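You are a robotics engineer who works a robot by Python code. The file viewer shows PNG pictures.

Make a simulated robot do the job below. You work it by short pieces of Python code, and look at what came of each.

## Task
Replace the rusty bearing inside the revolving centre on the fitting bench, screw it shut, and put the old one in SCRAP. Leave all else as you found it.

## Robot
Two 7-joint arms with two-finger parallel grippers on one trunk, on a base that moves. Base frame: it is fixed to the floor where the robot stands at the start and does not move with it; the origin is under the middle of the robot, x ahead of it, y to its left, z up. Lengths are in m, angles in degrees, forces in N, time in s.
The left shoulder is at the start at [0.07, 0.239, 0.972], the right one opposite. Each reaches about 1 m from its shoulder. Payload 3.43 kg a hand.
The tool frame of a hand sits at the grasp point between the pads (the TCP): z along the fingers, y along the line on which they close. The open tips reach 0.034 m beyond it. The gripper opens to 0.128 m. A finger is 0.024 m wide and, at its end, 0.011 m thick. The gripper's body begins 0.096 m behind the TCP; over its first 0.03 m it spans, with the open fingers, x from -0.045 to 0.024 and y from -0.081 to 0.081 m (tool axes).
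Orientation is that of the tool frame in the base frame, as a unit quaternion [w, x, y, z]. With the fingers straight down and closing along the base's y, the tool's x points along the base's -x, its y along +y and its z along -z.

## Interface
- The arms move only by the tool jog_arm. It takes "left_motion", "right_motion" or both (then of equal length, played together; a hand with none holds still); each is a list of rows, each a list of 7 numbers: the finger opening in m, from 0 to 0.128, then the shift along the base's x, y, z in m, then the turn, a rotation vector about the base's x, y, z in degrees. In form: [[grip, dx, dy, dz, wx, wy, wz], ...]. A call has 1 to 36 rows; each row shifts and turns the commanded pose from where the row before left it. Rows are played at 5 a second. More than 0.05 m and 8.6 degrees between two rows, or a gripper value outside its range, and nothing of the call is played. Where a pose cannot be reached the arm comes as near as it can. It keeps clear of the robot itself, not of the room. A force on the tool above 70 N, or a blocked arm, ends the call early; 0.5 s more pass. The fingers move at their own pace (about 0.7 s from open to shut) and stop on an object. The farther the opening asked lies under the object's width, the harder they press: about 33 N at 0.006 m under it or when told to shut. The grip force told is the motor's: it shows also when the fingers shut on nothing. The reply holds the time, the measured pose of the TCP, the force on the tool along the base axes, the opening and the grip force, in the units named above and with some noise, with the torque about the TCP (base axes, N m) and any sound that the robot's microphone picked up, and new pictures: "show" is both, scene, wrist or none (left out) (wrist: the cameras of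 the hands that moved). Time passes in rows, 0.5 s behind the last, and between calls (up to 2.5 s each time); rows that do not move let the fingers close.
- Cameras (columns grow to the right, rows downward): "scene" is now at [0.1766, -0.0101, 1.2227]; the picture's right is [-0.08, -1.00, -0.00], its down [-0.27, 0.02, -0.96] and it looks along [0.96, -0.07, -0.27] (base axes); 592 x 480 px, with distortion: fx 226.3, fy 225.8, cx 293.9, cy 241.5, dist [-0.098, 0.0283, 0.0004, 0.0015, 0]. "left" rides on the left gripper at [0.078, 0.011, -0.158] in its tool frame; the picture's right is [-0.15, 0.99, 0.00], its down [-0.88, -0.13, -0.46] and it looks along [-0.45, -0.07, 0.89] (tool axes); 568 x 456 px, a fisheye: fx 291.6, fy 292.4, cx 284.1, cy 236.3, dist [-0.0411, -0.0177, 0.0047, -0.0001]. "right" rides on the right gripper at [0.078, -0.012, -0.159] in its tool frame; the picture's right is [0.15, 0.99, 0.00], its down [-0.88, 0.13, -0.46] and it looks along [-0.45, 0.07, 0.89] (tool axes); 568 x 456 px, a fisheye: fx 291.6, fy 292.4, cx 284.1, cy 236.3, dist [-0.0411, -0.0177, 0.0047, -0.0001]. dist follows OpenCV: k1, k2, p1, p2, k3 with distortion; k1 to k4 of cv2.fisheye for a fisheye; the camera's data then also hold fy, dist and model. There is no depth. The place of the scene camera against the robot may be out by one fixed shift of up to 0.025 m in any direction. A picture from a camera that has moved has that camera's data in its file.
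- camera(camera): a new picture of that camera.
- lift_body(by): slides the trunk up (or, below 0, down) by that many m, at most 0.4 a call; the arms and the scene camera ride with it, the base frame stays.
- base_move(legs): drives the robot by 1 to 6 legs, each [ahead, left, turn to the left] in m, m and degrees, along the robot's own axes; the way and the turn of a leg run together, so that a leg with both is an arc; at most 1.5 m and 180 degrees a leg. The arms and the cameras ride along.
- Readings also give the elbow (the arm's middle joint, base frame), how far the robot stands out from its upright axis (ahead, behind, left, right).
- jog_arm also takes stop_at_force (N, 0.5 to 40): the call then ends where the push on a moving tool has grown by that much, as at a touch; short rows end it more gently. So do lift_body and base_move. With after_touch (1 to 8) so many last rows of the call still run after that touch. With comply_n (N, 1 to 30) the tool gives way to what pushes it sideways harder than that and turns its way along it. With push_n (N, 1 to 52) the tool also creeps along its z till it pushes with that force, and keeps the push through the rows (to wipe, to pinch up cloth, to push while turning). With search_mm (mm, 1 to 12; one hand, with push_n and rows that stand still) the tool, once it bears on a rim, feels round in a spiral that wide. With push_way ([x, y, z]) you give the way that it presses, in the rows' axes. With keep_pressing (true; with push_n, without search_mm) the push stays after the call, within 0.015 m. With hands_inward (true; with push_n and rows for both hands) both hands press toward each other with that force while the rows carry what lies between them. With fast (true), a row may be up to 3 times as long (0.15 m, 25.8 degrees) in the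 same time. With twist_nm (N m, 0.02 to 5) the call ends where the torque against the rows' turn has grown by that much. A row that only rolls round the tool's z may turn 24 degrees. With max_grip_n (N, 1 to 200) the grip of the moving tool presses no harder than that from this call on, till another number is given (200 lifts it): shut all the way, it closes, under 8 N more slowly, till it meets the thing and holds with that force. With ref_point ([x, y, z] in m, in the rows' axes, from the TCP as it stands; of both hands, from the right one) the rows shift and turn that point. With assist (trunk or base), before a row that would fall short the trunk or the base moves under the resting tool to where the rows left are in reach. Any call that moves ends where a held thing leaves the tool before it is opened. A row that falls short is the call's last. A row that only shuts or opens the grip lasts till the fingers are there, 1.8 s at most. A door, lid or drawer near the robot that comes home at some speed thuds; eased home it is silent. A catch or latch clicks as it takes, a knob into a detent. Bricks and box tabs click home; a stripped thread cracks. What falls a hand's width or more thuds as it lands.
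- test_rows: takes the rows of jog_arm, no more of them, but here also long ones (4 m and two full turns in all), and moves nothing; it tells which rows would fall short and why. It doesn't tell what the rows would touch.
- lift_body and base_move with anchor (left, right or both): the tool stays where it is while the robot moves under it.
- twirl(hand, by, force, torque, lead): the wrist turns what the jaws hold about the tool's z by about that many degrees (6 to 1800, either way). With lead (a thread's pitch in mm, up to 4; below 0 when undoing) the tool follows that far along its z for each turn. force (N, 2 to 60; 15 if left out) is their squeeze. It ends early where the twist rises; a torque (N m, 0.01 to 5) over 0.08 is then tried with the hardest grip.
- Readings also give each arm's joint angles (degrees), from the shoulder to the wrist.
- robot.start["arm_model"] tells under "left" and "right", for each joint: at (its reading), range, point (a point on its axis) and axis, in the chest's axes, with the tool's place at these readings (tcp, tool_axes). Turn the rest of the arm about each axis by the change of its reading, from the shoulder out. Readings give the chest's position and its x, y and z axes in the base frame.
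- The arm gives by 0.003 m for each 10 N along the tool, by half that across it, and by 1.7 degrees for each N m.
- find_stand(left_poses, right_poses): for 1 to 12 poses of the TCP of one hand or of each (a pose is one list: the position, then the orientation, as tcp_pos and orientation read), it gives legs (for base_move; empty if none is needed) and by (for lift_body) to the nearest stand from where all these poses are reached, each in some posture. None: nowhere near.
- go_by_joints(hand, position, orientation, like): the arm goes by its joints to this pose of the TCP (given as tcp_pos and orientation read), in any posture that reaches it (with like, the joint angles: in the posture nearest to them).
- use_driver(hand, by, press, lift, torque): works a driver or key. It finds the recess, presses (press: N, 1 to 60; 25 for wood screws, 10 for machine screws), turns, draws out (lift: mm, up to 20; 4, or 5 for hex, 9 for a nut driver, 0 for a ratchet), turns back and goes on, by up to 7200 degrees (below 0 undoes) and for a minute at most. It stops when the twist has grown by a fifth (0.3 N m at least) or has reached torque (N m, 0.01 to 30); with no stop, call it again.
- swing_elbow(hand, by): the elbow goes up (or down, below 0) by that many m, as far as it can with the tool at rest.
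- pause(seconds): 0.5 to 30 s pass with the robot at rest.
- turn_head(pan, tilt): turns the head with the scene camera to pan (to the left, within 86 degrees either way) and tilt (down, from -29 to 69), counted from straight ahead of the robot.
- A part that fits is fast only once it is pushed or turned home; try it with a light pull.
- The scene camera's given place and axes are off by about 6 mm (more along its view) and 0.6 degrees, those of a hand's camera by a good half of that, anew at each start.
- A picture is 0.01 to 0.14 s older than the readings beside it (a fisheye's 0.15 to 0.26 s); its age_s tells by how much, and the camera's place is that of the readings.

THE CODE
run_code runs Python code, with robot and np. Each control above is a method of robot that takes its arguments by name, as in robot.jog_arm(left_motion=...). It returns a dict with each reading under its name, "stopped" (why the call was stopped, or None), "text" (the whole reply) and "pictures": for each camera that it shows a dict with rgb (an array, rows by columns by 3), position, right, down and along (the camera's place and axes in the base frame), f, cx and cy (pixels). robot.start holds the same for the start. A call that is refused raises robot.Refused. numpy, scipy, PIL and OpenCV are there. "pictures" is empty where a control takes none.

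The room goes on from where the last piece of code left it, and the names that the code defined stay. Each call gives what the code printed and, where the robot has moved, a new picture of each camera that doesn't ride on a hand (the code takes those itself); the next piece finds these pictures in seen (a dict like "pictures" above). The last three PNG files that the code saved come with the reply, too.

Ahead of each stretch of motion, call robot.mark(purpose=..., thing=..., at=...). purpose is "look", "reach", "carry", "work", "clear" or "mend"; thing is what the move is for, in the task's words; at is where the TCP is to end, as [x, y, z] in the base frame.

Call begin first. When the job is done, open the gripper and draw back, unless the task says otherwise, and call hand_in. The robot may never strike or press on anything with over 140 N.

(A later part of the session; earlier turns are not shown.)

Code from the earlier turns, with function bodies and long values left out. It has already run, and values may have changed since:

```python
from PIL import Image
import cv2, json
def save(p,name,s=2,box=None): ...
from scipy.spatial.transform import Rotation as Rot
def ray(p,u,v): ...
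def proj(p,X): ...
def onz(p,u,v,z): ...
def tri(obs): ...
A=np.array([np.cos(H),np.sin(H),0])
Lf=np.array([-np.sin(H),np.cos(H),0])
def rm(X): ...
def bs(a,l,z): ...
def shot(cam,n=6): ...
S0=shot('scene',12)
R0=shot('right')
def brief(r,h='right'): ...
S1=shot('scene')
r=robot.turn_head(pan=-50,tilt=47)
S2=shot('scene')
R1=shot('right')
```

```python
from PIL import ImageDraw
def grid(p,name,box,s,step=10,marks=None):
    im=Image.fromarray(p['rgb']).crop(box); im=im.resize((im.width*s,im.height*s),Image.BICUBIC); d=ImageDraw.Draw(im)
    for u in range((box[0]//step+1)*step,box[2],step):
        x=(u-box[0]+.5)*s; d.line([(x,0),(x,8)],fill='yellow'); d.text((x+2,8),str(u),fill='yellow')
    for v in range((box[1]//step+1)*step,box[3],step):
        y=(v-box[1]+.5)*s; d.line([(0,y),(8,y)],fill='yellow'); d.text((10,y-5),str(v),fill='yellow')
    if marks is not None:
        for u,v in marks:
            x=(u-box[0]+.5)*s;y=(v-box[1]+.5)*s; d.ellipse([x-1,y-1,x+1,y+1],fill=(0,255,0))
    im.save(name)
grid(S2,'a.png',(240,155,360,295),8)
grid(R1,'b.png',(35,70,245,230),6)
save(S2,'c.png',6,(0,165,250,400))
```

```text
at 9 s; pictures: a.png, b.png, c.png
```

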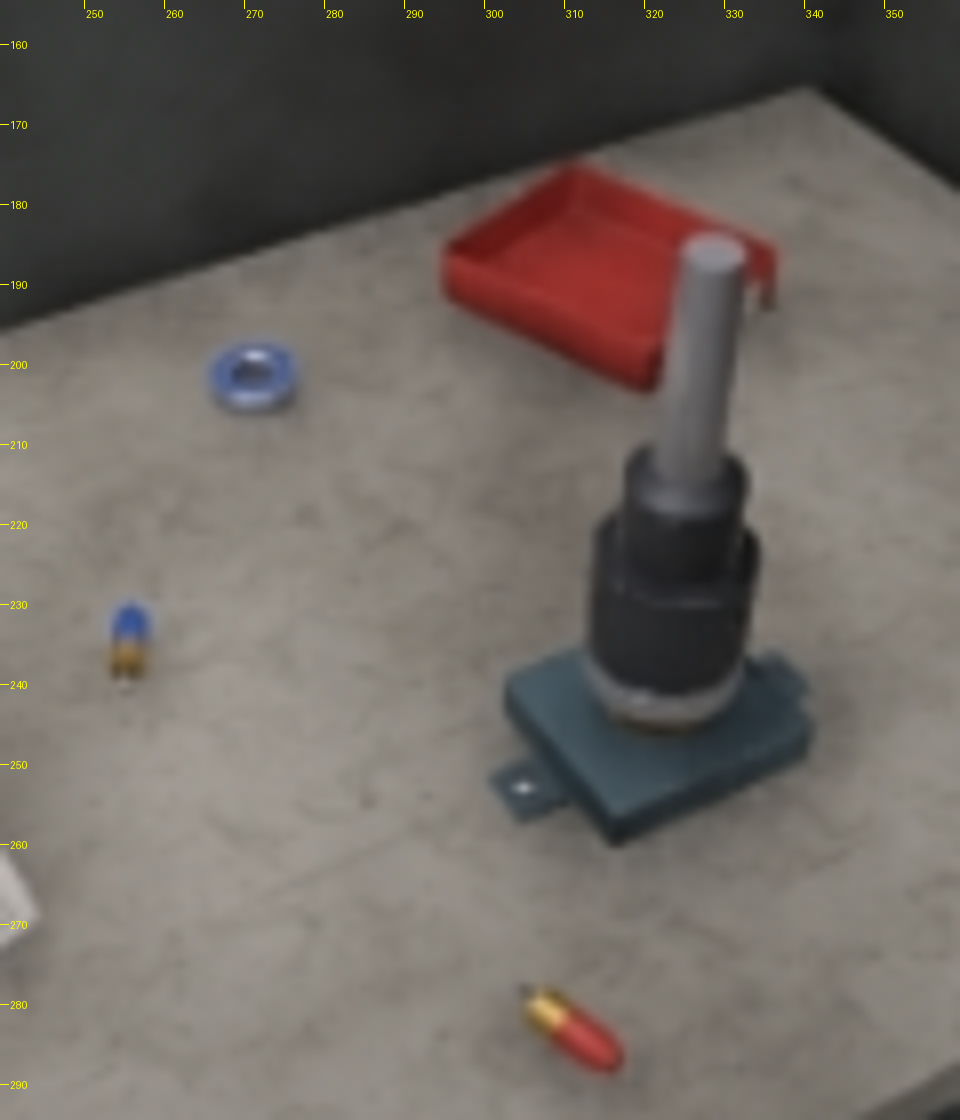

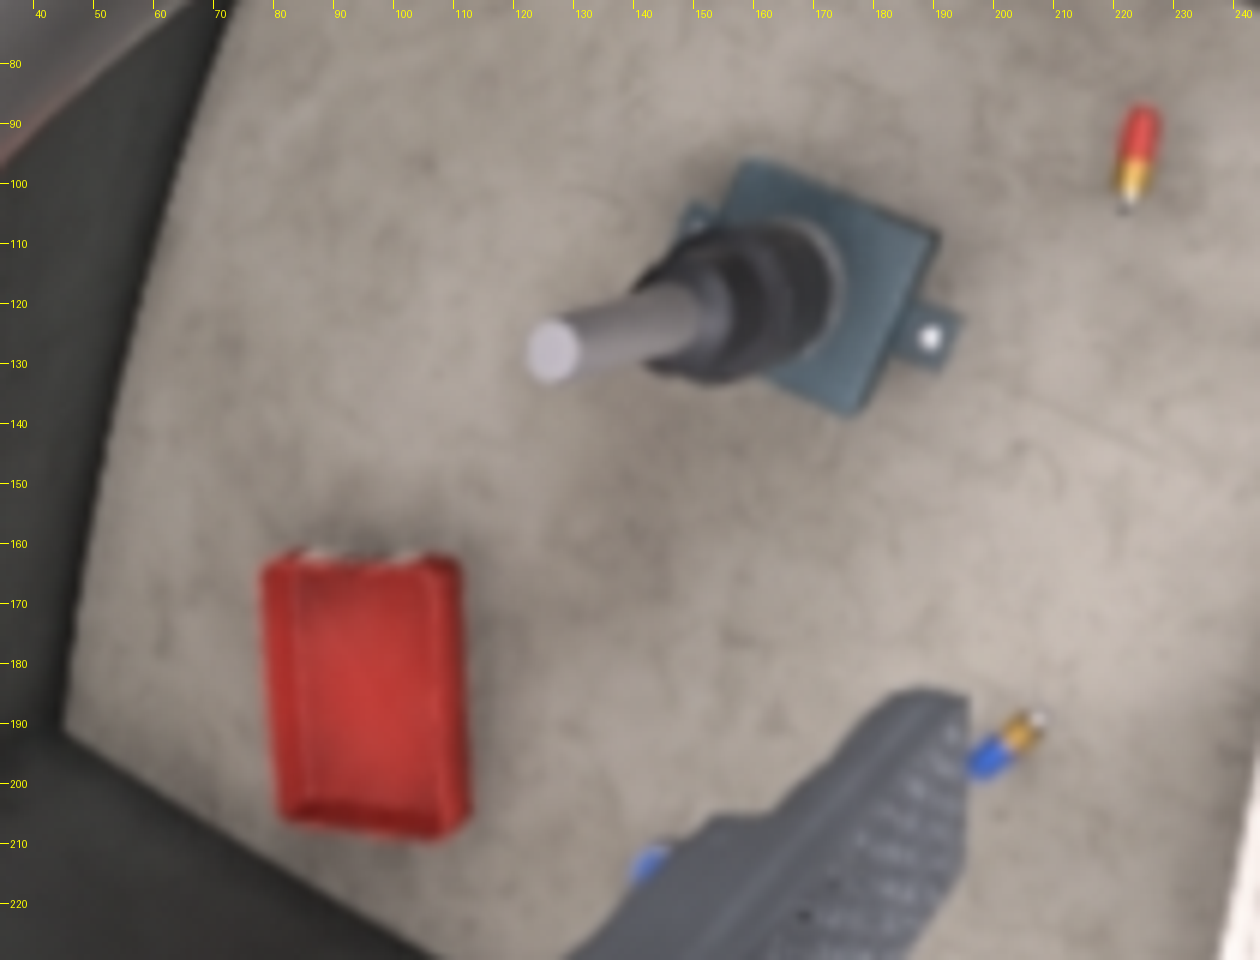

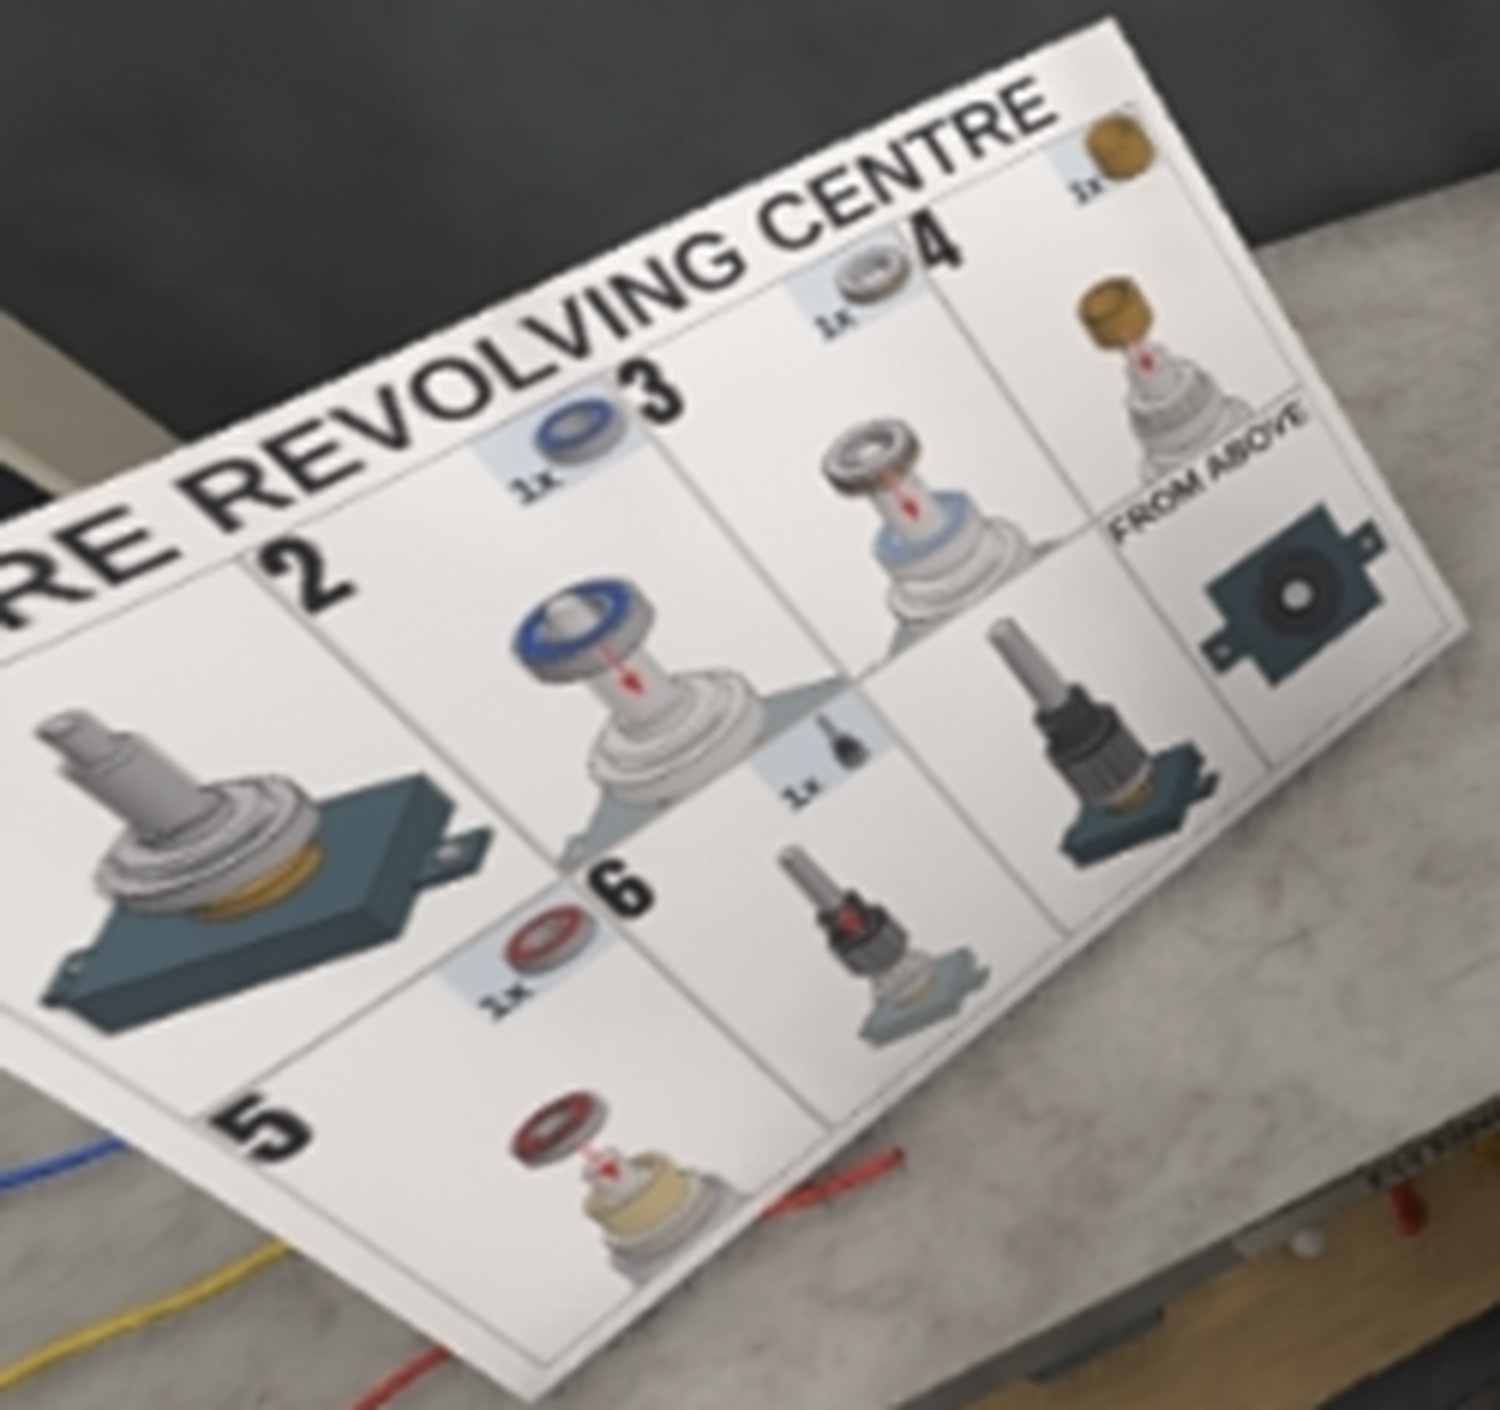

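```python
pts={'top':[(S0,294.0,216.5),(S2,328.7,186.0),(R1,126.5,127.8)],
'bolt':[(S0,281.5,266.5),(S2,305,253),(R1,189.6,125.5)],
'BR':[(S0,327.5,238),(S2,340.2,165),(R1,44.7,191.5)],
'redmid':[(S0,278.7,276.4),(S2,311.3,283.2),(R1,224,95)],
'bear':[(S0,269.8,247.8),(S2,271.2,201.3),(S1,469,386.5)],
'cardTR':[(S1,395,318.5),(S2,185,168),(R1,228,292)],
'cardBR':[(S1,411.5,463),(S2,244.5,269.5),(R1,250,171)]}
for k,v in pts.items():
    X,e=tri(v); X2,e2=tri(v[1:]); print(k,X,rm(X),e,'|',X2,e2)
print('wall',[rm(onz(R1,u,v,0.84)) for u,v in[(73,70),(57,120),(45,191)]])
print('frame',rm(onz(R1,222,25,0)))
print('tray',[onz(R1,u,v,0.865) for u,v in[(78,164),(107,163),(108,209),(81,206)]])
```

```text
top [ 1.1022 -0.0841  1.071 ] [ 1.0329 -0.3937  1.071 ] [0.0034, 0.0017, 0.0034] | [ 1.106  -0.088   1.0664] [0.0013, 0.0013]
bolt [ 1.0868 -0.0298  0.8547] [ 1.0336 -0.3372  0.8547] [0.0046, 0.0055, 0.0072] | [ 1.0968 -0.0362  0.8337] [0.0038, 0.0038]
BR [ 1.5699 -0.3363  0.8524] [ 1.4097 -0.7683  0.8524] [0.003, 0.001, 0.0039] | [ 1.5704 -0.3379  0.8527] [0.0024, 0.0024]
redmid [ 0.9795 -0.0167  0.8563] [ 0.9344 -0.2943  0.8563] [0.0051, 0.0067, 0.0074] | [ 0.9881 -0.0242  0.8287] [0.0028, 0.0028]
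bear [1.3402 0.0286 0.8669] [ 1.2932 -0.3532  0.8669] [0.0037, 0.0038, 0.0064] | [1.2868 0.0373 0.9112] [0.0024, 0.0024]
cardTR [1.1921 0.2412 1.115 ] [ 1.2115 -0.1073  1.115 ] [0.0012, 0.0082, 0.0072] | [1.1938 0.2424 1.1133] [0.0077, 0.0077]
cardBR [1.0787 0.1504 0.831 ] [ 1.077  -0.1621  0.831 ] [0.0054, 0.0091, 0.0044] | [1.0827 0.1536 0.8247] [0.0065, 0.0065]
wall [array([ 1.0126, -0.7816,  0.84  ]), array([ 1.1708, -0.7841,  0.84  ]), array([ 1.4167, -0.7826,  0.84  ])]
frame [ 0.6501 -0.6647  0.    ]
tray [array([ 1.3801, -0.2472,  0.865 ]), array([ 1.3097, -0.1613,  0.865 ]), array([ 1.4191, -0.0879,  0.865 ]), array([ 1.4836, -0.1731,  0.865 ])]
at 9 s; pictures: none, as the robot has not moved
```

```python
from scipy.spatial.transform import Slerp
def q2R(q): return Rot.from_quat([q[1],q[2],q[3],q[0]])
def R2q(R): x=R.as_quat(); return [x[3],x[0],x[1],x[2]]
def down(psi): return Rot.from_euler('z',psi,degrees=True)*Rot.from_euler('y',180,degrees=True)
def yaw(R): x=-R.as_matrix()[:,0]; return np.degrees(np.arctan2(x[1],x[0]))
last=r
cmd={'p':np.array(r['right_tcp_pos']),'R':q2R(r['right_orientation']),'g':0.128}
def plan(wps,R=None,g=None,v=0.04,w=7.5,rad=0.03,gspan=(0,0.7),rspan=(0,1),nmin=2,start=None):
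    c=start or cmd
    P=[np.array(c['p'],float)]+[np.array(x,float) for x in wps]
    pts=[P[0]]
    for i in range(1,len(P)-1):
        a,b=P[i-1]-P[i],P[i+1]-P[i]; la,lb=np.linalg.norm(a),np.linalg.norm(b); rr=min(rad,la*(1 if i==1 else .5),lb*(1 if i==len(P)-2 else .5))
        p0,p2=P[i]+a/la*rr,P[i]+b/lb*rr
        for t in np.linspace(0,1,12): pts.append((1-t)**2*p0+2*t*(1-t)*P[i]+t*t*p2)
    pts.append(P[-1]); pts=np.array(pts); s=np.r_[0,np.cumsum(np.linalg.norm(np.diff(pts,axis=0),axis=1))]
    R=c['R'] if R is None else R; g=c['g'] if g is None else g
    rv=(R*c['R'].inv()).as_rotvec(degrees=True)
    for n in range(nmin,37):
        i=np.arange(n)+.5; wt=np.minimum(1,np.minimum(i,n-i)/2.5); u=np.r_[0,np.cumsum(wt)/wt.sum()]
        ur=np.clip((u-rspan[0])/(rspan[1]-rspan[0]),0,1)
        if np.diff(u).max()*s[-1]<=v and np.diff(ur).max()*np.linalg.norm(rv)<=w: break
    X=np.stack([np.interp(u*s[-1],s,pts[:,k]) for k in range(3)],1)
    ug=np.clip((u-gspan[0])/max(gspan[1]-gspan[0],1e-6),0,1)
    return [[float(c['g']+(g-c['g'])*ug[k+1])]+list(map(float,X[k+1]-X[k]))+list(map(float,rv*(ur[k+1]-ur[k]))) for k in range(n)]
def after(rows,c=None):
    c=dict(c or cmd); c['p']=np.array(c['p'],float)
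    for x in rows: c['p']=c['p']+np.array(x[1:4]); c['R']=Rot.from_rotvec(x[4:7],degrees=True)*c['R']; c['g']=x[0]
    return c
def sync(r): cmd['p']=np.array(r['right_tcp_pos']); cmd['R']=q2R(r['right_orientation'])
def show(r):
    R=q2R(r['right_orientation'])
    extra=[l for l in r['text'].split('\n') if not l.startswith(('left_','right_','t:','trunk','robot x','stands','chest','head'))]
    print('t',r['t'],'stop',r['stopped'],'| p',r['right_tcp_pos'],'cmd',cmd['p'],'yaw %.1f'%yaw(R),'z',R.as_matrix()[:2,2],'| F',r['right_contact_force'],'T',r['right_torque'],'w',r['right_width'],'gf',r['right_grip_force'],'| q',r['right_joint angles'],'elb',rm(r['right_elbow']),'chest',r['chest position'],extra,{k:r[k] for k in r if k.startswith('right_') and k not in last0})
last0=set(r.keys())
def jog(rows,**k):
    global last
    r=robot.jog_arm(right_motion=rows,**k); cmd.update(after(rows))
    if r['stopped'] or any(x in k for x in('push_n','comply_n')): sync(r)
    last=r; show(r); return r
def hold(g,n=1): return [[g,0,0,0,0,0,0] for _ in range(n)]
print([robot.camera(camera='right')['pictures']['right']['position'] for _ in range(4)])
C=np.array([1.105,-0.087])
rows=plan([[*C,1.145]],down(16.5),0.075)
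print(len(rows),robot.test_rows(right_motion=rows)['text'])
for nm,P,ps in [('grip',[*C,1.0],-70),('bear',[1.34,0.03,0.885],-10),('scrap',[1.39,-0.17,0.89],-20),('park',[1.2,-0.05,0.885],-20)]:
    c=after(rows); rv=(down(ps)*c['R'].inv()).as_rotvec(degrees=True)
    print(nm,robot.test_rows(right_motion=rows+[[0.07,*(np.array(P)-c['p']),*rv]])['text'])
```

```text
[array([0.9033, 0.0818, 1.5126]), array([0.9033, 0.0818, 1.5126]), array([0.9033, 0.0818, 1.5126]), array([0.9033, 0.0818, 1.5126])]
11 every row is in reach
grip every row is in reach
bear every row is in reach
scrap every row is in reach
park every row is in reach
at 9 s; pictures: scene
```

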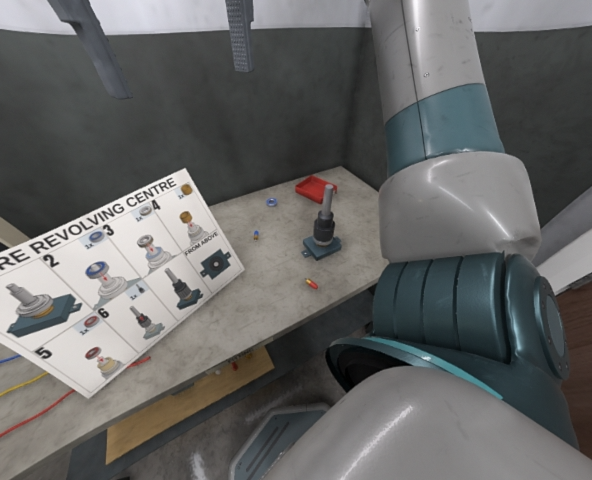

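```python
robot.mark(purpose='reach',thing='housing of the revolving centre',at=[*C,1.145])
r=jog(rows)
R2=shot('right'); S3=shot('scene'); r2=r
save(R2,'a.png',2.2)
```

```text
t 11.4 stop None | p [1.105, -0.0875, 1.1442] cmd [ 1.105 -0.087  1.145] yaw 16.6 z [-0.0026  0.0037] | F [-0.5, -0.7, -0.4] T [0.02, 0.0, -0.01] w 0.0739 gf 0.0 | q [149.0, 87.6, -116.3, 122.6, -69.1, 115.5, -120.5] elb [ 0.8551 -0.6393  1.2263] chest [0.521, 0.1019, 1.191] ["right joints allow a turn about the tool's z of: [290.0, -50.0]"] {}
at 11 s; pictures: scene, a.png
```

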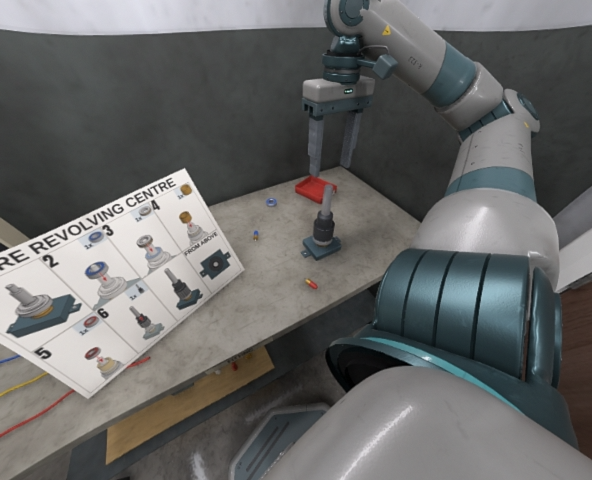

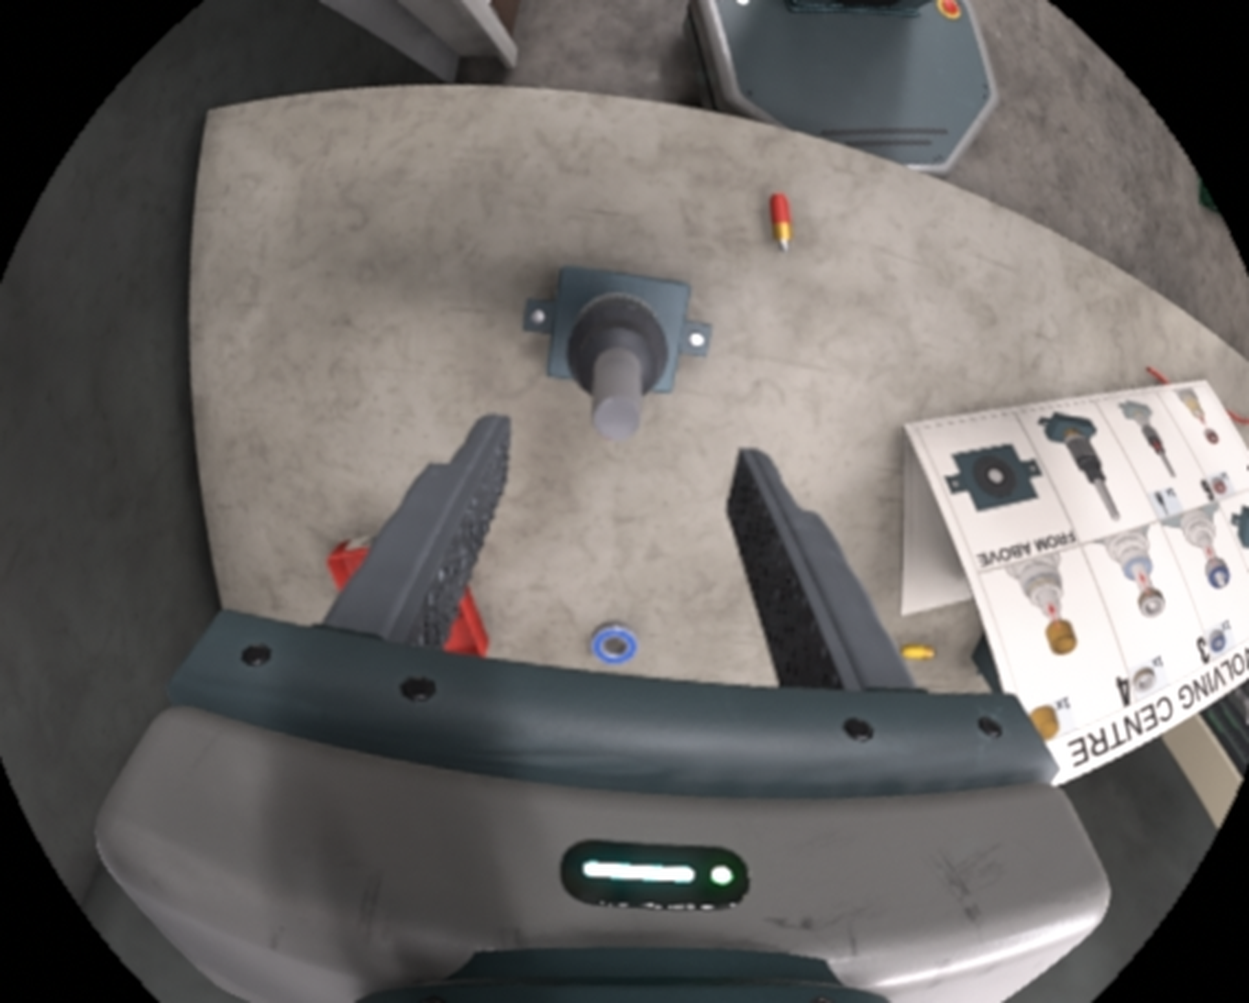

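```python
grid(R2,'a.png',(225,80,370,215),8)
grid(S2,'b.png',(295,175,350,265),12,5)
grid(S0,'c.png',(270,210,320,275),16,5)
```

```text
at 11 s; pictures: a.png, b.png, c.png
```

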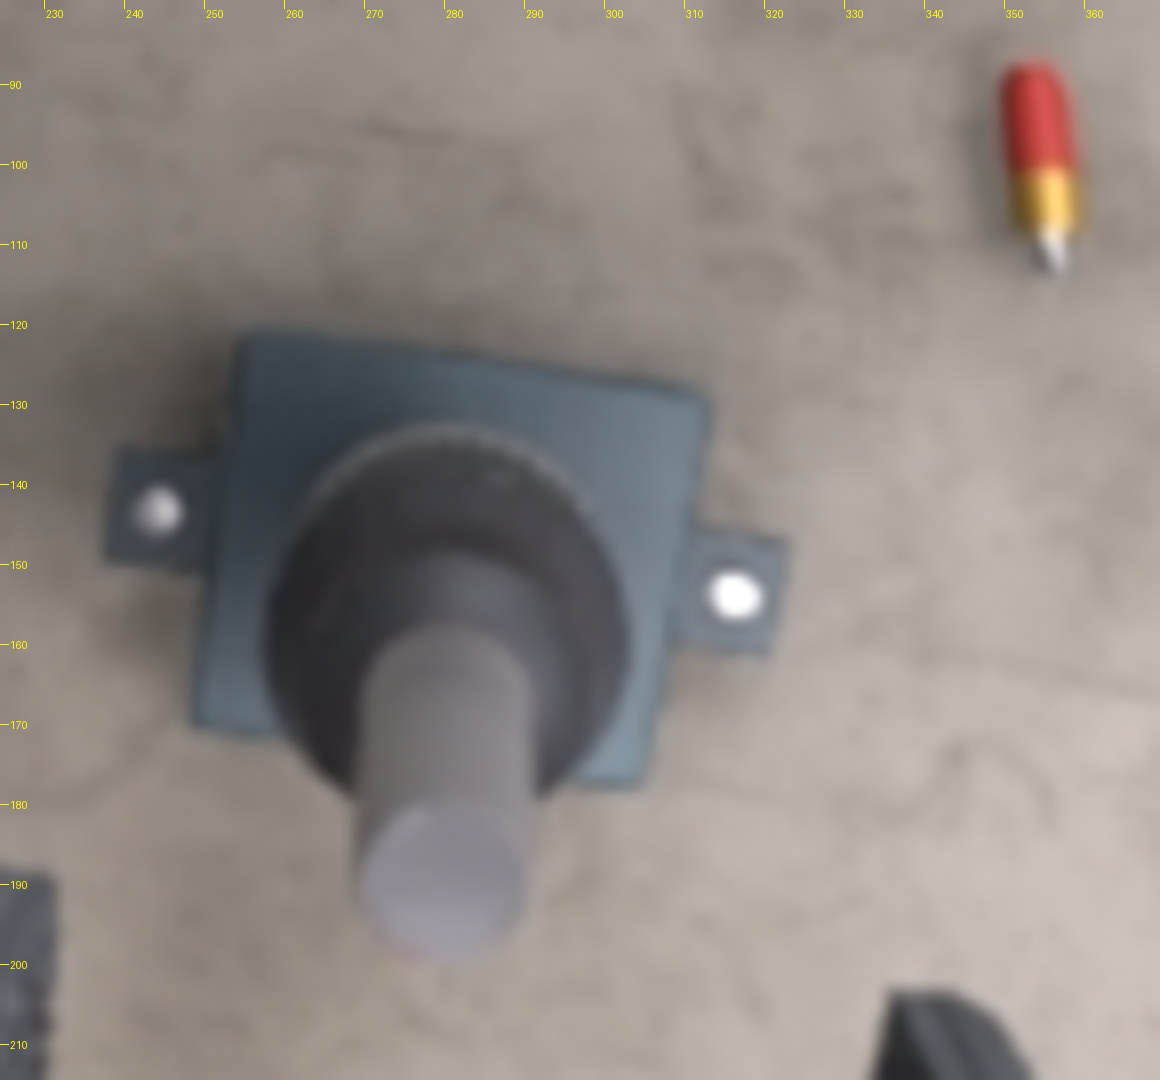

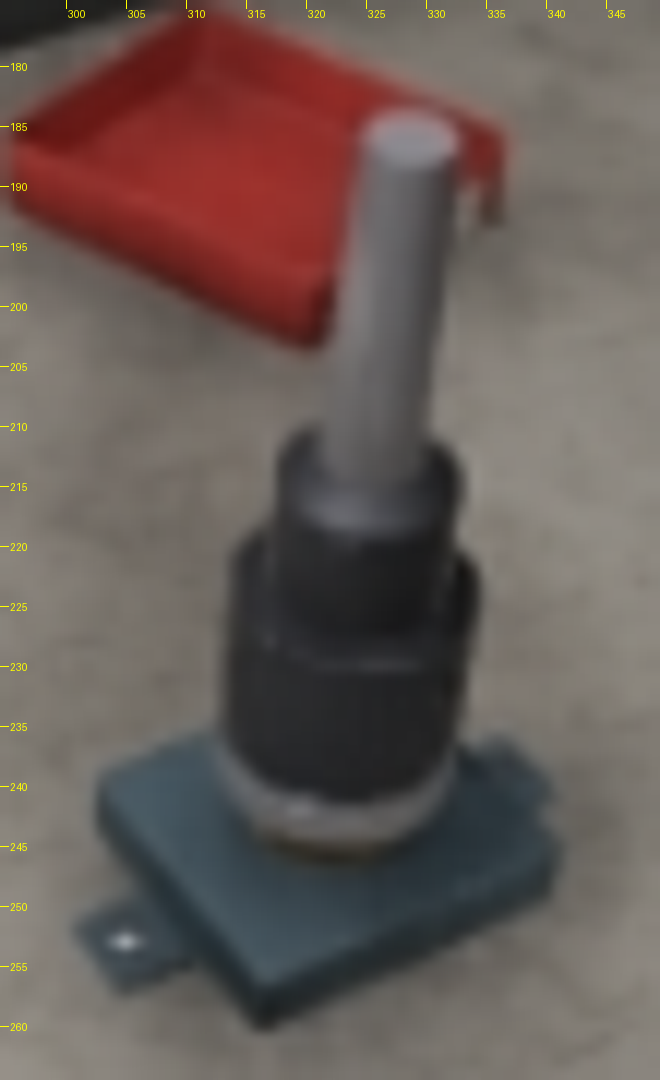

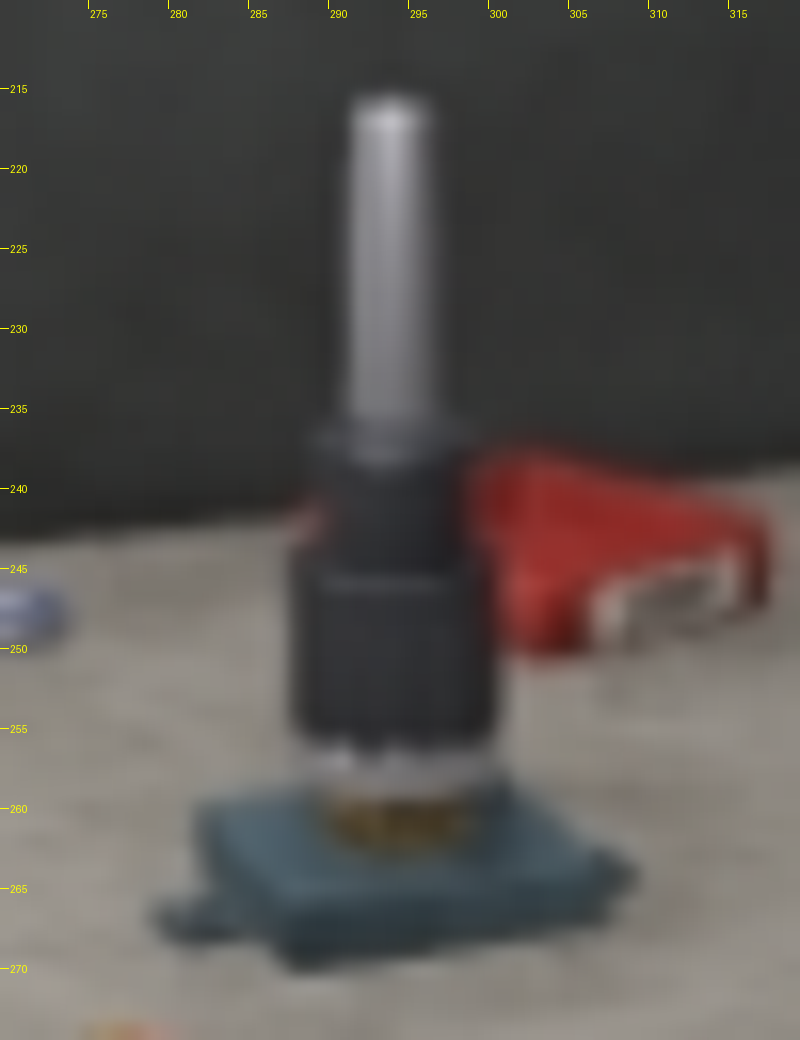

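```python
print('top',tri([(R1,126.5,127.8),(R2,280.0,189.7)]))
print('bolt',tri([(R1,189.6,125.5),(R2,316.4,153.8)]))
print('boltR',tri([(R1,150.7,106.8),(R2,244.3,143.2)]))
print('red',tri([(R1,223.8,96.3),(R2,354.8,100.7)]))
print('corner',tri([(R1,176.3,139.2),(R2,305.2,178.3)]),tri([(R1,158,95.5),(R2,254.3,120.8)]))
for z in(.845,.85,.855): print(z,(onz(R2,316.4,153.8,z)+onz(R2,244.3,143.2,z))/2,np.linalg.norm(onz(R2,316.4,153.8,z)-onz(R2,244.3,143.2,z)))
def zon(p,u,v,c,r=0):
    o,d=ray(p,u,v); h=np.linalg.norm(d[:2]); t=((np.array(c)-o[:2])@d[:2]/h-r)/h; return o[2]+t*d[2]
for nm,v0,v2,u2,r_ in[('top',216.5,186,328.7,0),('neck top',238.5,219,325,.02),('body top',246,230,323.8,.027),('body bot',256.3,241.2,322.7,.027),('cap bot',259,244.6,322.5,.027)]:
    print(nm,zon(S0,294,v0,C,r_),zon(S2,u2,v2,C,r_))
print('dia top',np.linalg.norm(onz(R2,269.5,189.7,1.068)-onz(R2,290.5,189.7,1.068)),'shank base',np.linalg.norm(onz(R2,269.6,168,.99)-onz(R2,291,168,.99)),'body',np.linalg.norm(onz(R2,257.4,161,.955)-onz(R2,303.2,161,.955)),'neck',np.linalg.norm(onz(S2,317.4,214,.987)-onz(S2,333,215,.987)))
```

```text
top (array([ 1.1074, -0.0913,  1.0616]), [0.0006, 0.0006])
bolt (array([ 1.0917, -0.0376,  0.8486]), [0.0005, 0.0005])
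boltR (array([ 1.1207, -0.1479,  0.8531]), [0.0012, 0.0012])
red (array([ 0.9868, -0.0222,  0.8506]), [0.0009, 0.0009])
corner (array([ 1.1324, -0.0388,  0.8655]), [0.0008, 0.0008]) (array([ 1.0821, -0.1463,  0.8678]), [0.0005, 0.0005])
0.845 [ 1.1076 -0.0925  0.845 ] 0.11519475913952028
0.85 [ 1.1068 -0.0928  0.85  ] 0.11393304217194611
0.855 [ 1.106  -0.0931  0.855 ] 0.11267132520437198
top 1.0702164376794505 1.066746950108727
neck top 0.9808103845512915 0.97550583765873
body top 0.9502104105207769 0.9409464978428821
body bot 0.9046131768222967 0.8954228871025436
cap bot 0.8924533663448424 0.8807329765483976
dia top 0.017623792570191733 shank base 0.02337421478659226 body 0.055349776516661175 neck 0.041660828960664656
at 11 s; pictures: none, as the robot has not moved
```

```python
C=np.array([1.107,-0.092])
robot.mark(purpose='reach',thing='housing of the revolving centre',at=[*C,0.988])
r=jog(plan([[*C,0.988]],down(-73.5),0.066,rspan=(0,0.9),w=8.3))
R3=shot('right'); S4=shot('scene'); r3=r
save(R3,'a.png',2.2); grid(S4,'b.png',(280,120,380,270),7)
```

```text
t 15.5 stop None | p [1.1052, -0.0913, 0.9887] cmd [ 1.107 -0.092  0.988] yaw -73.3 z [-0.0068 -0.0024] | F [0.0, 0.0, 0.2] T [0.0, -0.01, 0.02] w 0.065 gf 0.1 | q [129.5, 96.2, -119.9, 130.0, -86.9, 99.9, -34.8] elb [ 0.8169 -0.656   1.1672] chest [0.5209, 0.1017, 1.191] ["right joints allow a turn about the tool's z of: [200.0, -130.0]"] {}
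at 15 s; pictures: scene, a.png, b.png
```

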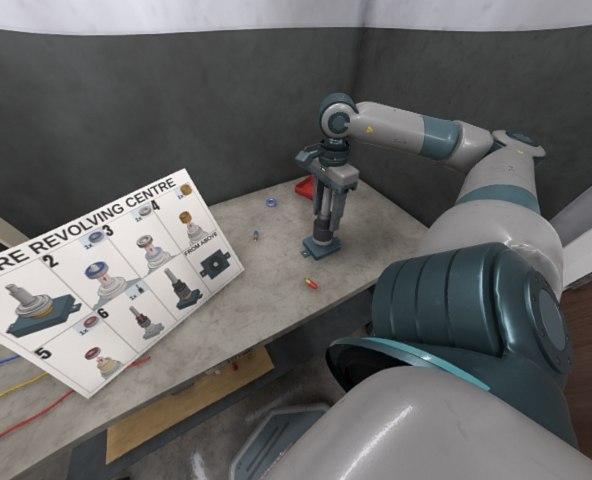

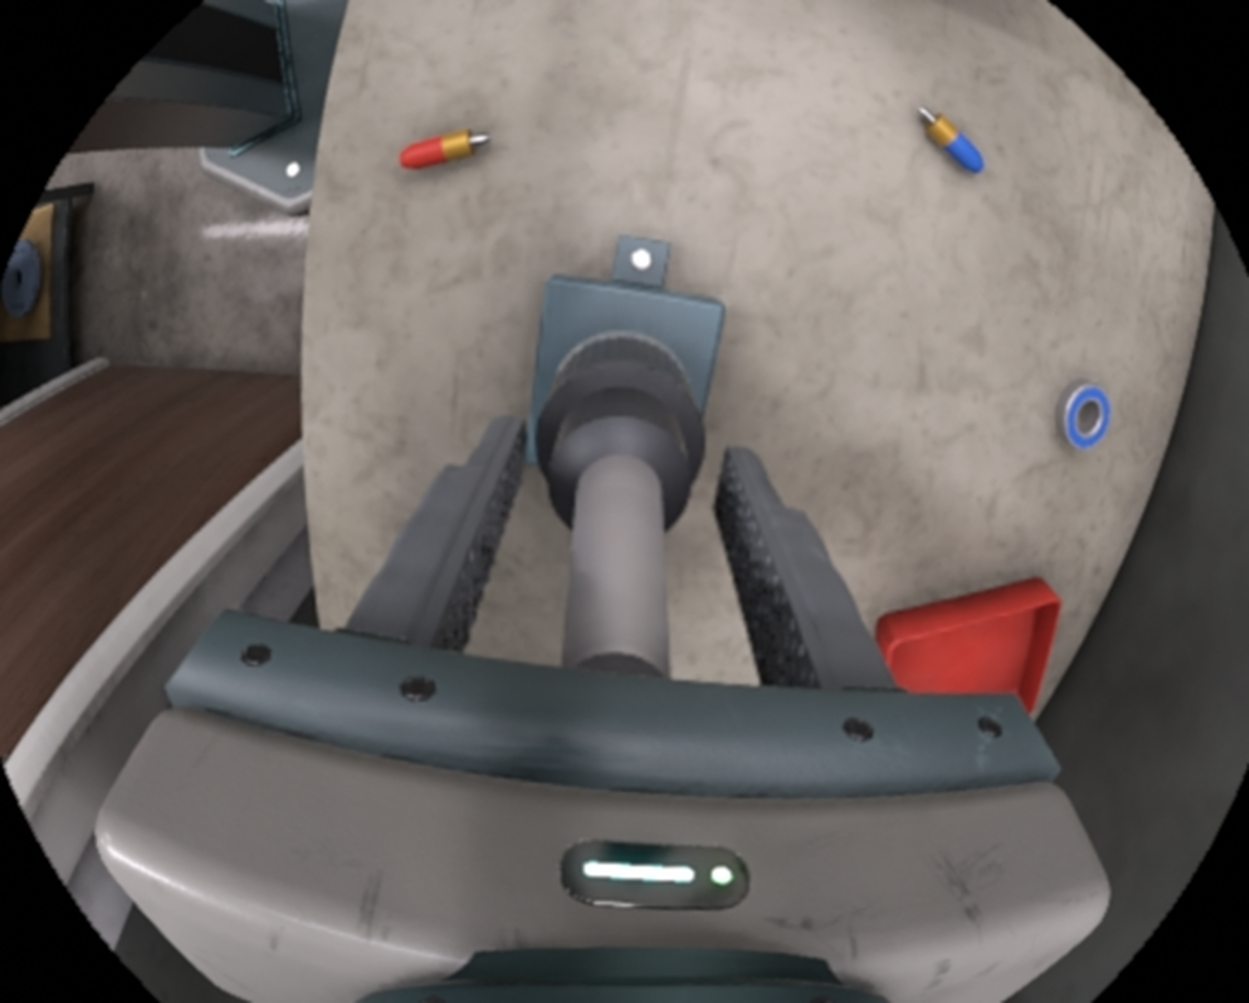

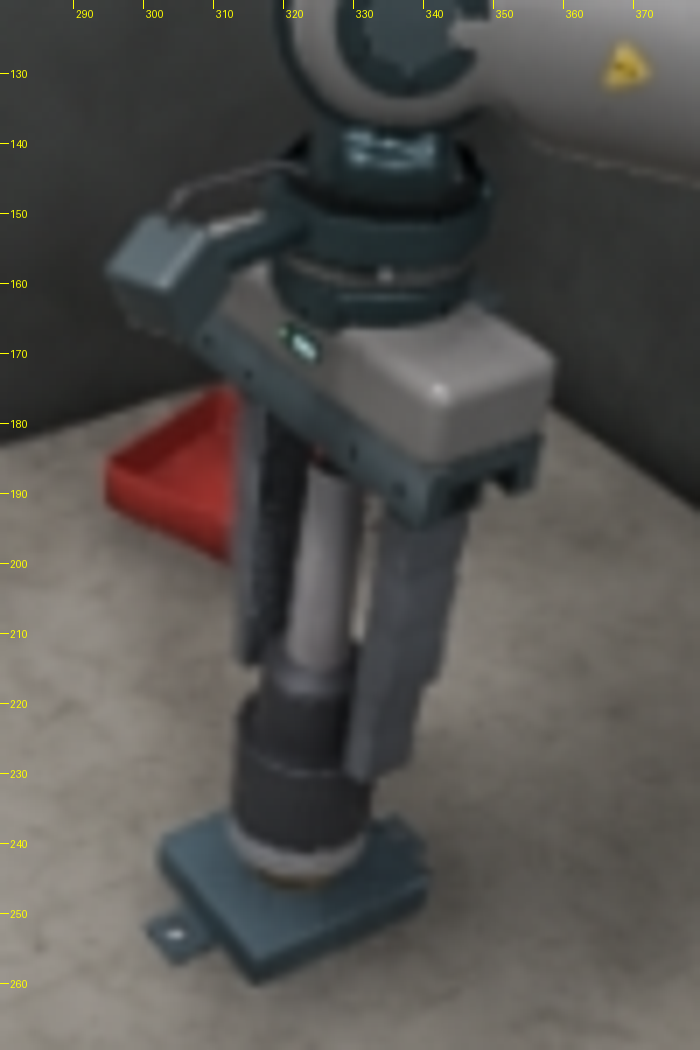

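```python
from scipy.optimize import least_squares
from scipy.ndimage import gaussian_filter
def corr(p,x):
    M=np.stack([p['right'],p['down'],p['along']],1); q=dict(p); q['position']=np.array(p['position'])+M@x[:3]
    M=M@Rot.from_rotvec(x[3:6]).as_matrix(); q['right'],q['down'],q['along']=M.T; return q
def ortho(p,z,x0,x1,y0,y1,res):
    xs=np.arange(x0,x1,res);ys=np.arange(y0,y1,res);X,Y=np.meshgrid(xs,ys)
    uv=proj(p,np.stack([X.ravel(),Y.ravel(),np.full(X.size,z)],1)).astype(np.float32)
    return cv2.remap(p['rgb'],uv[:,0].reshape(X.shape),uv[:,1].reshape(X.shape),cv2.INTER_CUBIC),xs,ys
cal=np.zeros(6); ZB=0.845
def benchimg(p):
    im,xs,ys=ortho(p,ZB,0.85,1.6,-0.52,0.3,0.001); f=im.astype(float); g=f.mean(2)
    X,Y=np.meshgrid(xs,ys); a=X*A[0]+Y*A[1]; l=X*Lf[0]+Y*Lf[1]
    m=(g>105)&(g<215)&(f[...,0]-f[...,2]>6)&(f[...,0]-f[...,2]<34)&(a>0.87)&(a<1.39)&(l>-0.76)
    m=cv2.erode(m.astype(np.uint8),np.ones((7,7)))
    lg=np.log(g+1); return (gaussian_filter(lg,1.2)-gaussian_filter(lg*m,6)/np.maximum(gaussian_filter(m*1.,6),1e-3)).astype(np.float32),m,xs,ys
def match(pa,pb,hw=18,sr=8,th=0.75):
    a,ma,xs,ys=benchimg(pa); b,mb,_,_=benchimg(pb); out=[]
    for i in range(40,a.shape[0]-40,20):
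        for j in range(40,a.shape[1]-40,20):
            if not ma[i-hw:i+hw+1,j-hw:j+hw+1].all() or not mb[i-hw-3:i+hw+4,j-hw-3:j+hw+4].all(): continue
            c=cv2.matchTemplate(b[i-hw-sr:i+hw+sr+1,j-hw-sr:j+hw+sr+1],a[i-hw:i+hw+1,j-hw:j+hw+1],cv2.TM_CCOEFF_NORMED)
            k,l=np.unravel_index(c.argmax(),c.shape)
            if c.max()<th or min(k,l)==0 or max(k,l)==2*sr: continue
            dy=k-sr+.5*(c[k-1,l]-c[k+1,l])/(c[k-1,l]-2*c[k,l]+c[k+1,l]); dx=l-sr+.5*(c[k,l-1]-c[k,l+1])/(c[k,l-1]-2*c[k,l]+c[k,l+1])
            out.append(np.r_[proj(pa,[xs[j],ys[i],ZB])[0],proj(pb,[xs[j]+dx*.001,ys[i]+dy*.001,ZB])[0]])
    return np.array(out)
I3=dict(R3); I3.update(position=np.zeros(3),right=np.eye(3)[0],down=np.eye(3)[1],along=np.eye(3)[2])
def cdirs(uv): return np.array([ray(I3,u,v)[1] for u,v in uv])
def hit(p,D,z):
    W=D@np.stack([p['right'],p['down'],p['along']],0); return p['position']+W*((z-p['position'][2])/W[:,2])[:,None]
views=[R1,R2,R3]; MM={}
def calibrate():
    global cal,ZB,per
    for i in range(len(views)):
        for j in range(i):
            if (j,i) not in MM:
                m=match(corr(views[j],cal),corr(views[i],cal)); MM[j,i]=(cdirs(m[:,:2]),cdirs(m[:,2:])) if len(m)>5 else None
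    n=len(views)
    def res(x):
        V=[corr(corr(v,x[:6]),x[7+6*i:13+6*i]) for i,v in enumerate(views)]; o=[]
        for (j,i),m in MM.items():
            if m: o.append((hit(V[j],m[0],x[6])-hit(V[i],m[1],x[6]))[:,:2].ravel()/(0.0008 if j==0 else 0.0004))
        o=np.concatenate(o); o=np.sign(o)*np.sqrt(2*(np.sqrt(1+o*o)-1))
        return np.r_[o,x[:3]/.003,x[3:6]/.006,(x[7:].reshape(-1,6)/np.array([.0004]*3+[.0012]*3)).ravel()]
    s=least_squares(res,np.r_[cal,ZB,np.zeros(6*n)],x_scale=1e-3); cal=s.x[:6];ZB=s.x[6];per=s.x[7:].reshape(-1,6)
    print({k:(len(m[0]) if m else 0) for k,m in MM.items()} if n<6 else '', 'cal',cal,'ZB',ZB,'sd',np.sqrt(np.diag(np.linalg.inv(s.jac.T@s.jac)))[:7],'rms',np.sqrt(np.mean(s.fun**2)))
    return [corr(corr(v,cal),per[i]) for i,v in enumerate(views)]
V=calibrate(); print(per)
print('bolt',tri([(V[0],189.6,125.5),(V[1],316.4,153.8),(V[2],641.5/2.2-.5,259/2.2-.5)]))
print('top',tri([(V[0],126.5,127.8),(V[1],280.0,189.7)]))
for z in(.85,): print(z,(onz(V[1],316.4,153.8,z)+onz(V[1],244.3,143.2,z))/2)
grid(R3,'a.png',(210,95,360,320),6)
```

```text
{(0, 1): 328, (0, 2): 128, (1, 2): 101} cal [ 0.0014 -0.001  -0.0004 -0.0033  0.0015  0.0038] ZB 0.8476965127766406 sd [0.0004 0.0014 0.0027 0.0009 0.0014 0.0023 0.0031] rms 0.3708216640775636
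[[-0.0004 -0.0002  0.0001  0.0006 -0.0002 -0.0018]
 [ 0.0004  0.0004 -0.0007 -0.0006  0.0013  0.0004]
 [-0.0001 -0.0003  0.0006 -0.0002 -0.001   0.0015]]
bolt (array([ 1.09  , -0.0348,  0.8519]), [0.0004, 0.0003, 0.0002])
top (array([ 1.1054, -0.0892,  1.0632]), [0.0, 0.0])
0.85 [ 1.106  -0.0892  0.85  ]
at 15 s; pictures: a.png
```

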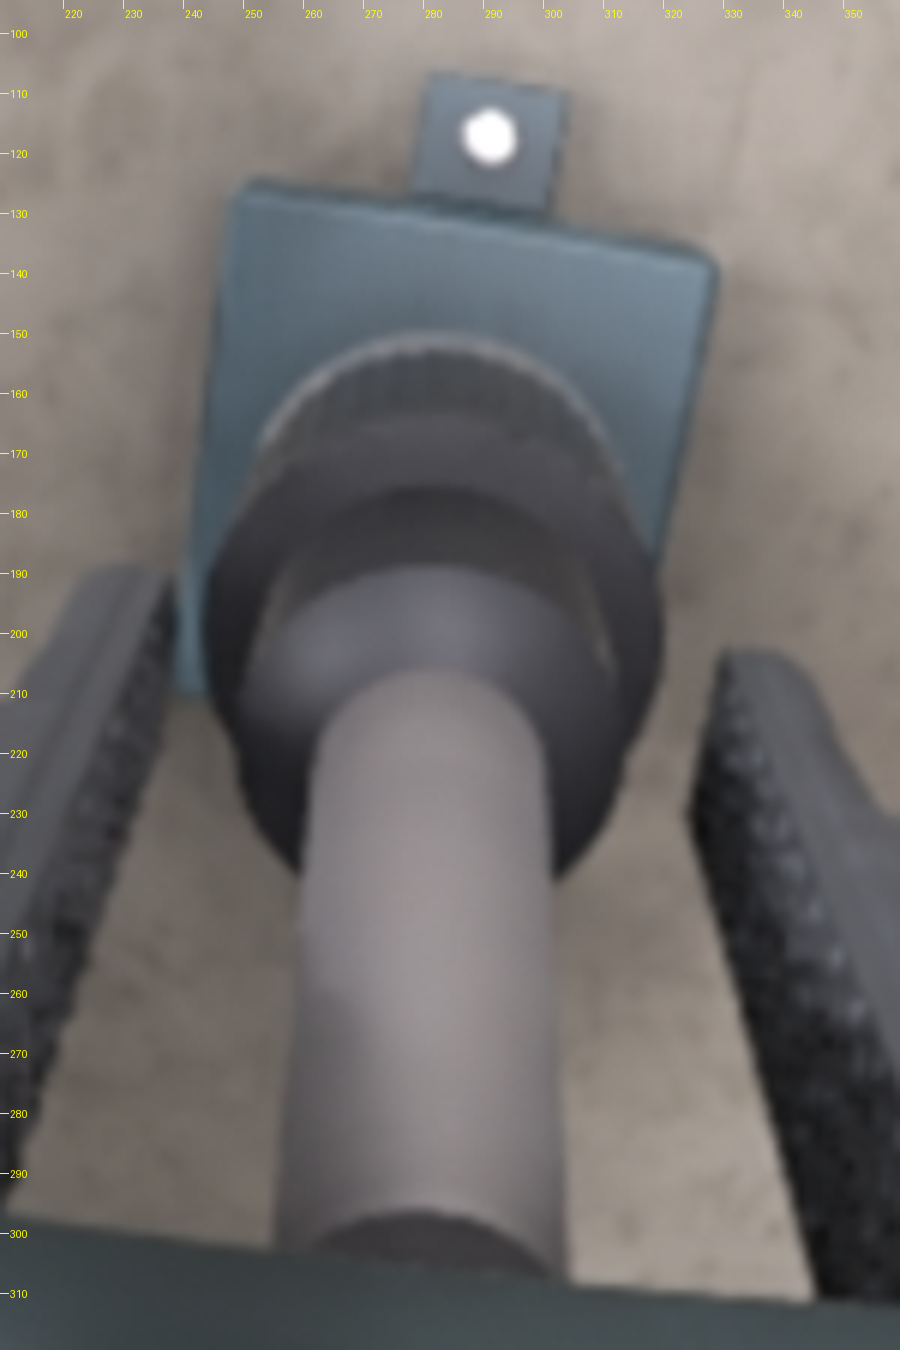

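```python
def circ(c,z,r,n=48): t=np.linspace(0,2*np.pi,n,endpoint=False); return np.stack([c[0]+r*np.cos(t),c[1]+r*np.sin(t),np.full(n,z)],1)
def tips(r):
    R=q2R(r['right_orientation']);w=r['right_width']
    return np.array(r['right_tcp_pos'])+R.apply([[x,y*w/2,0.034] for x in(.012,0,-.012) for y in(-1,1)])
def fitc(p,uv,z):
    P=np.array([onz(p,u,v,z)[:2] for u,v in uv]); s=least_squares(lambda x:np.linalg.norm(P-x[:2],axis=1)-x[2],np.r_[P.mean(0),.015]); return s.x,np.abs(s.fun).max()
C=np.array([1.1057,-0.0892])
print('body',fitc(V[2],[(243,200),(245.5,187),(250,178),(281,163.5),(317.5,187),(320.2,200),(313.5,222),(303,240),(258,239),(249.5,224)],0.942))
print('neck',fitc(V[2],[(249,213),(281,188.6),(260,195.5),(303,196.5),(313,215)],0.975))
grid(R3,'a.png',(210,95,360,320),6,marks=proj(V[2],np.r_[circ(C,.942,.0275),circ(C,.975,.020),circ(C,1.063,.0092),circ(C,.89,.0275),tips(r3)]))
```

```text
body (array([ 1.1073, -0.0936,  0.0309]), np.float64(0.00270953591341647))
neck (array([ 1.1059, -0.09  ,  0.0209]), np.float64(6.408201314107159e-05))
at 15 s; pictures: a.png
```

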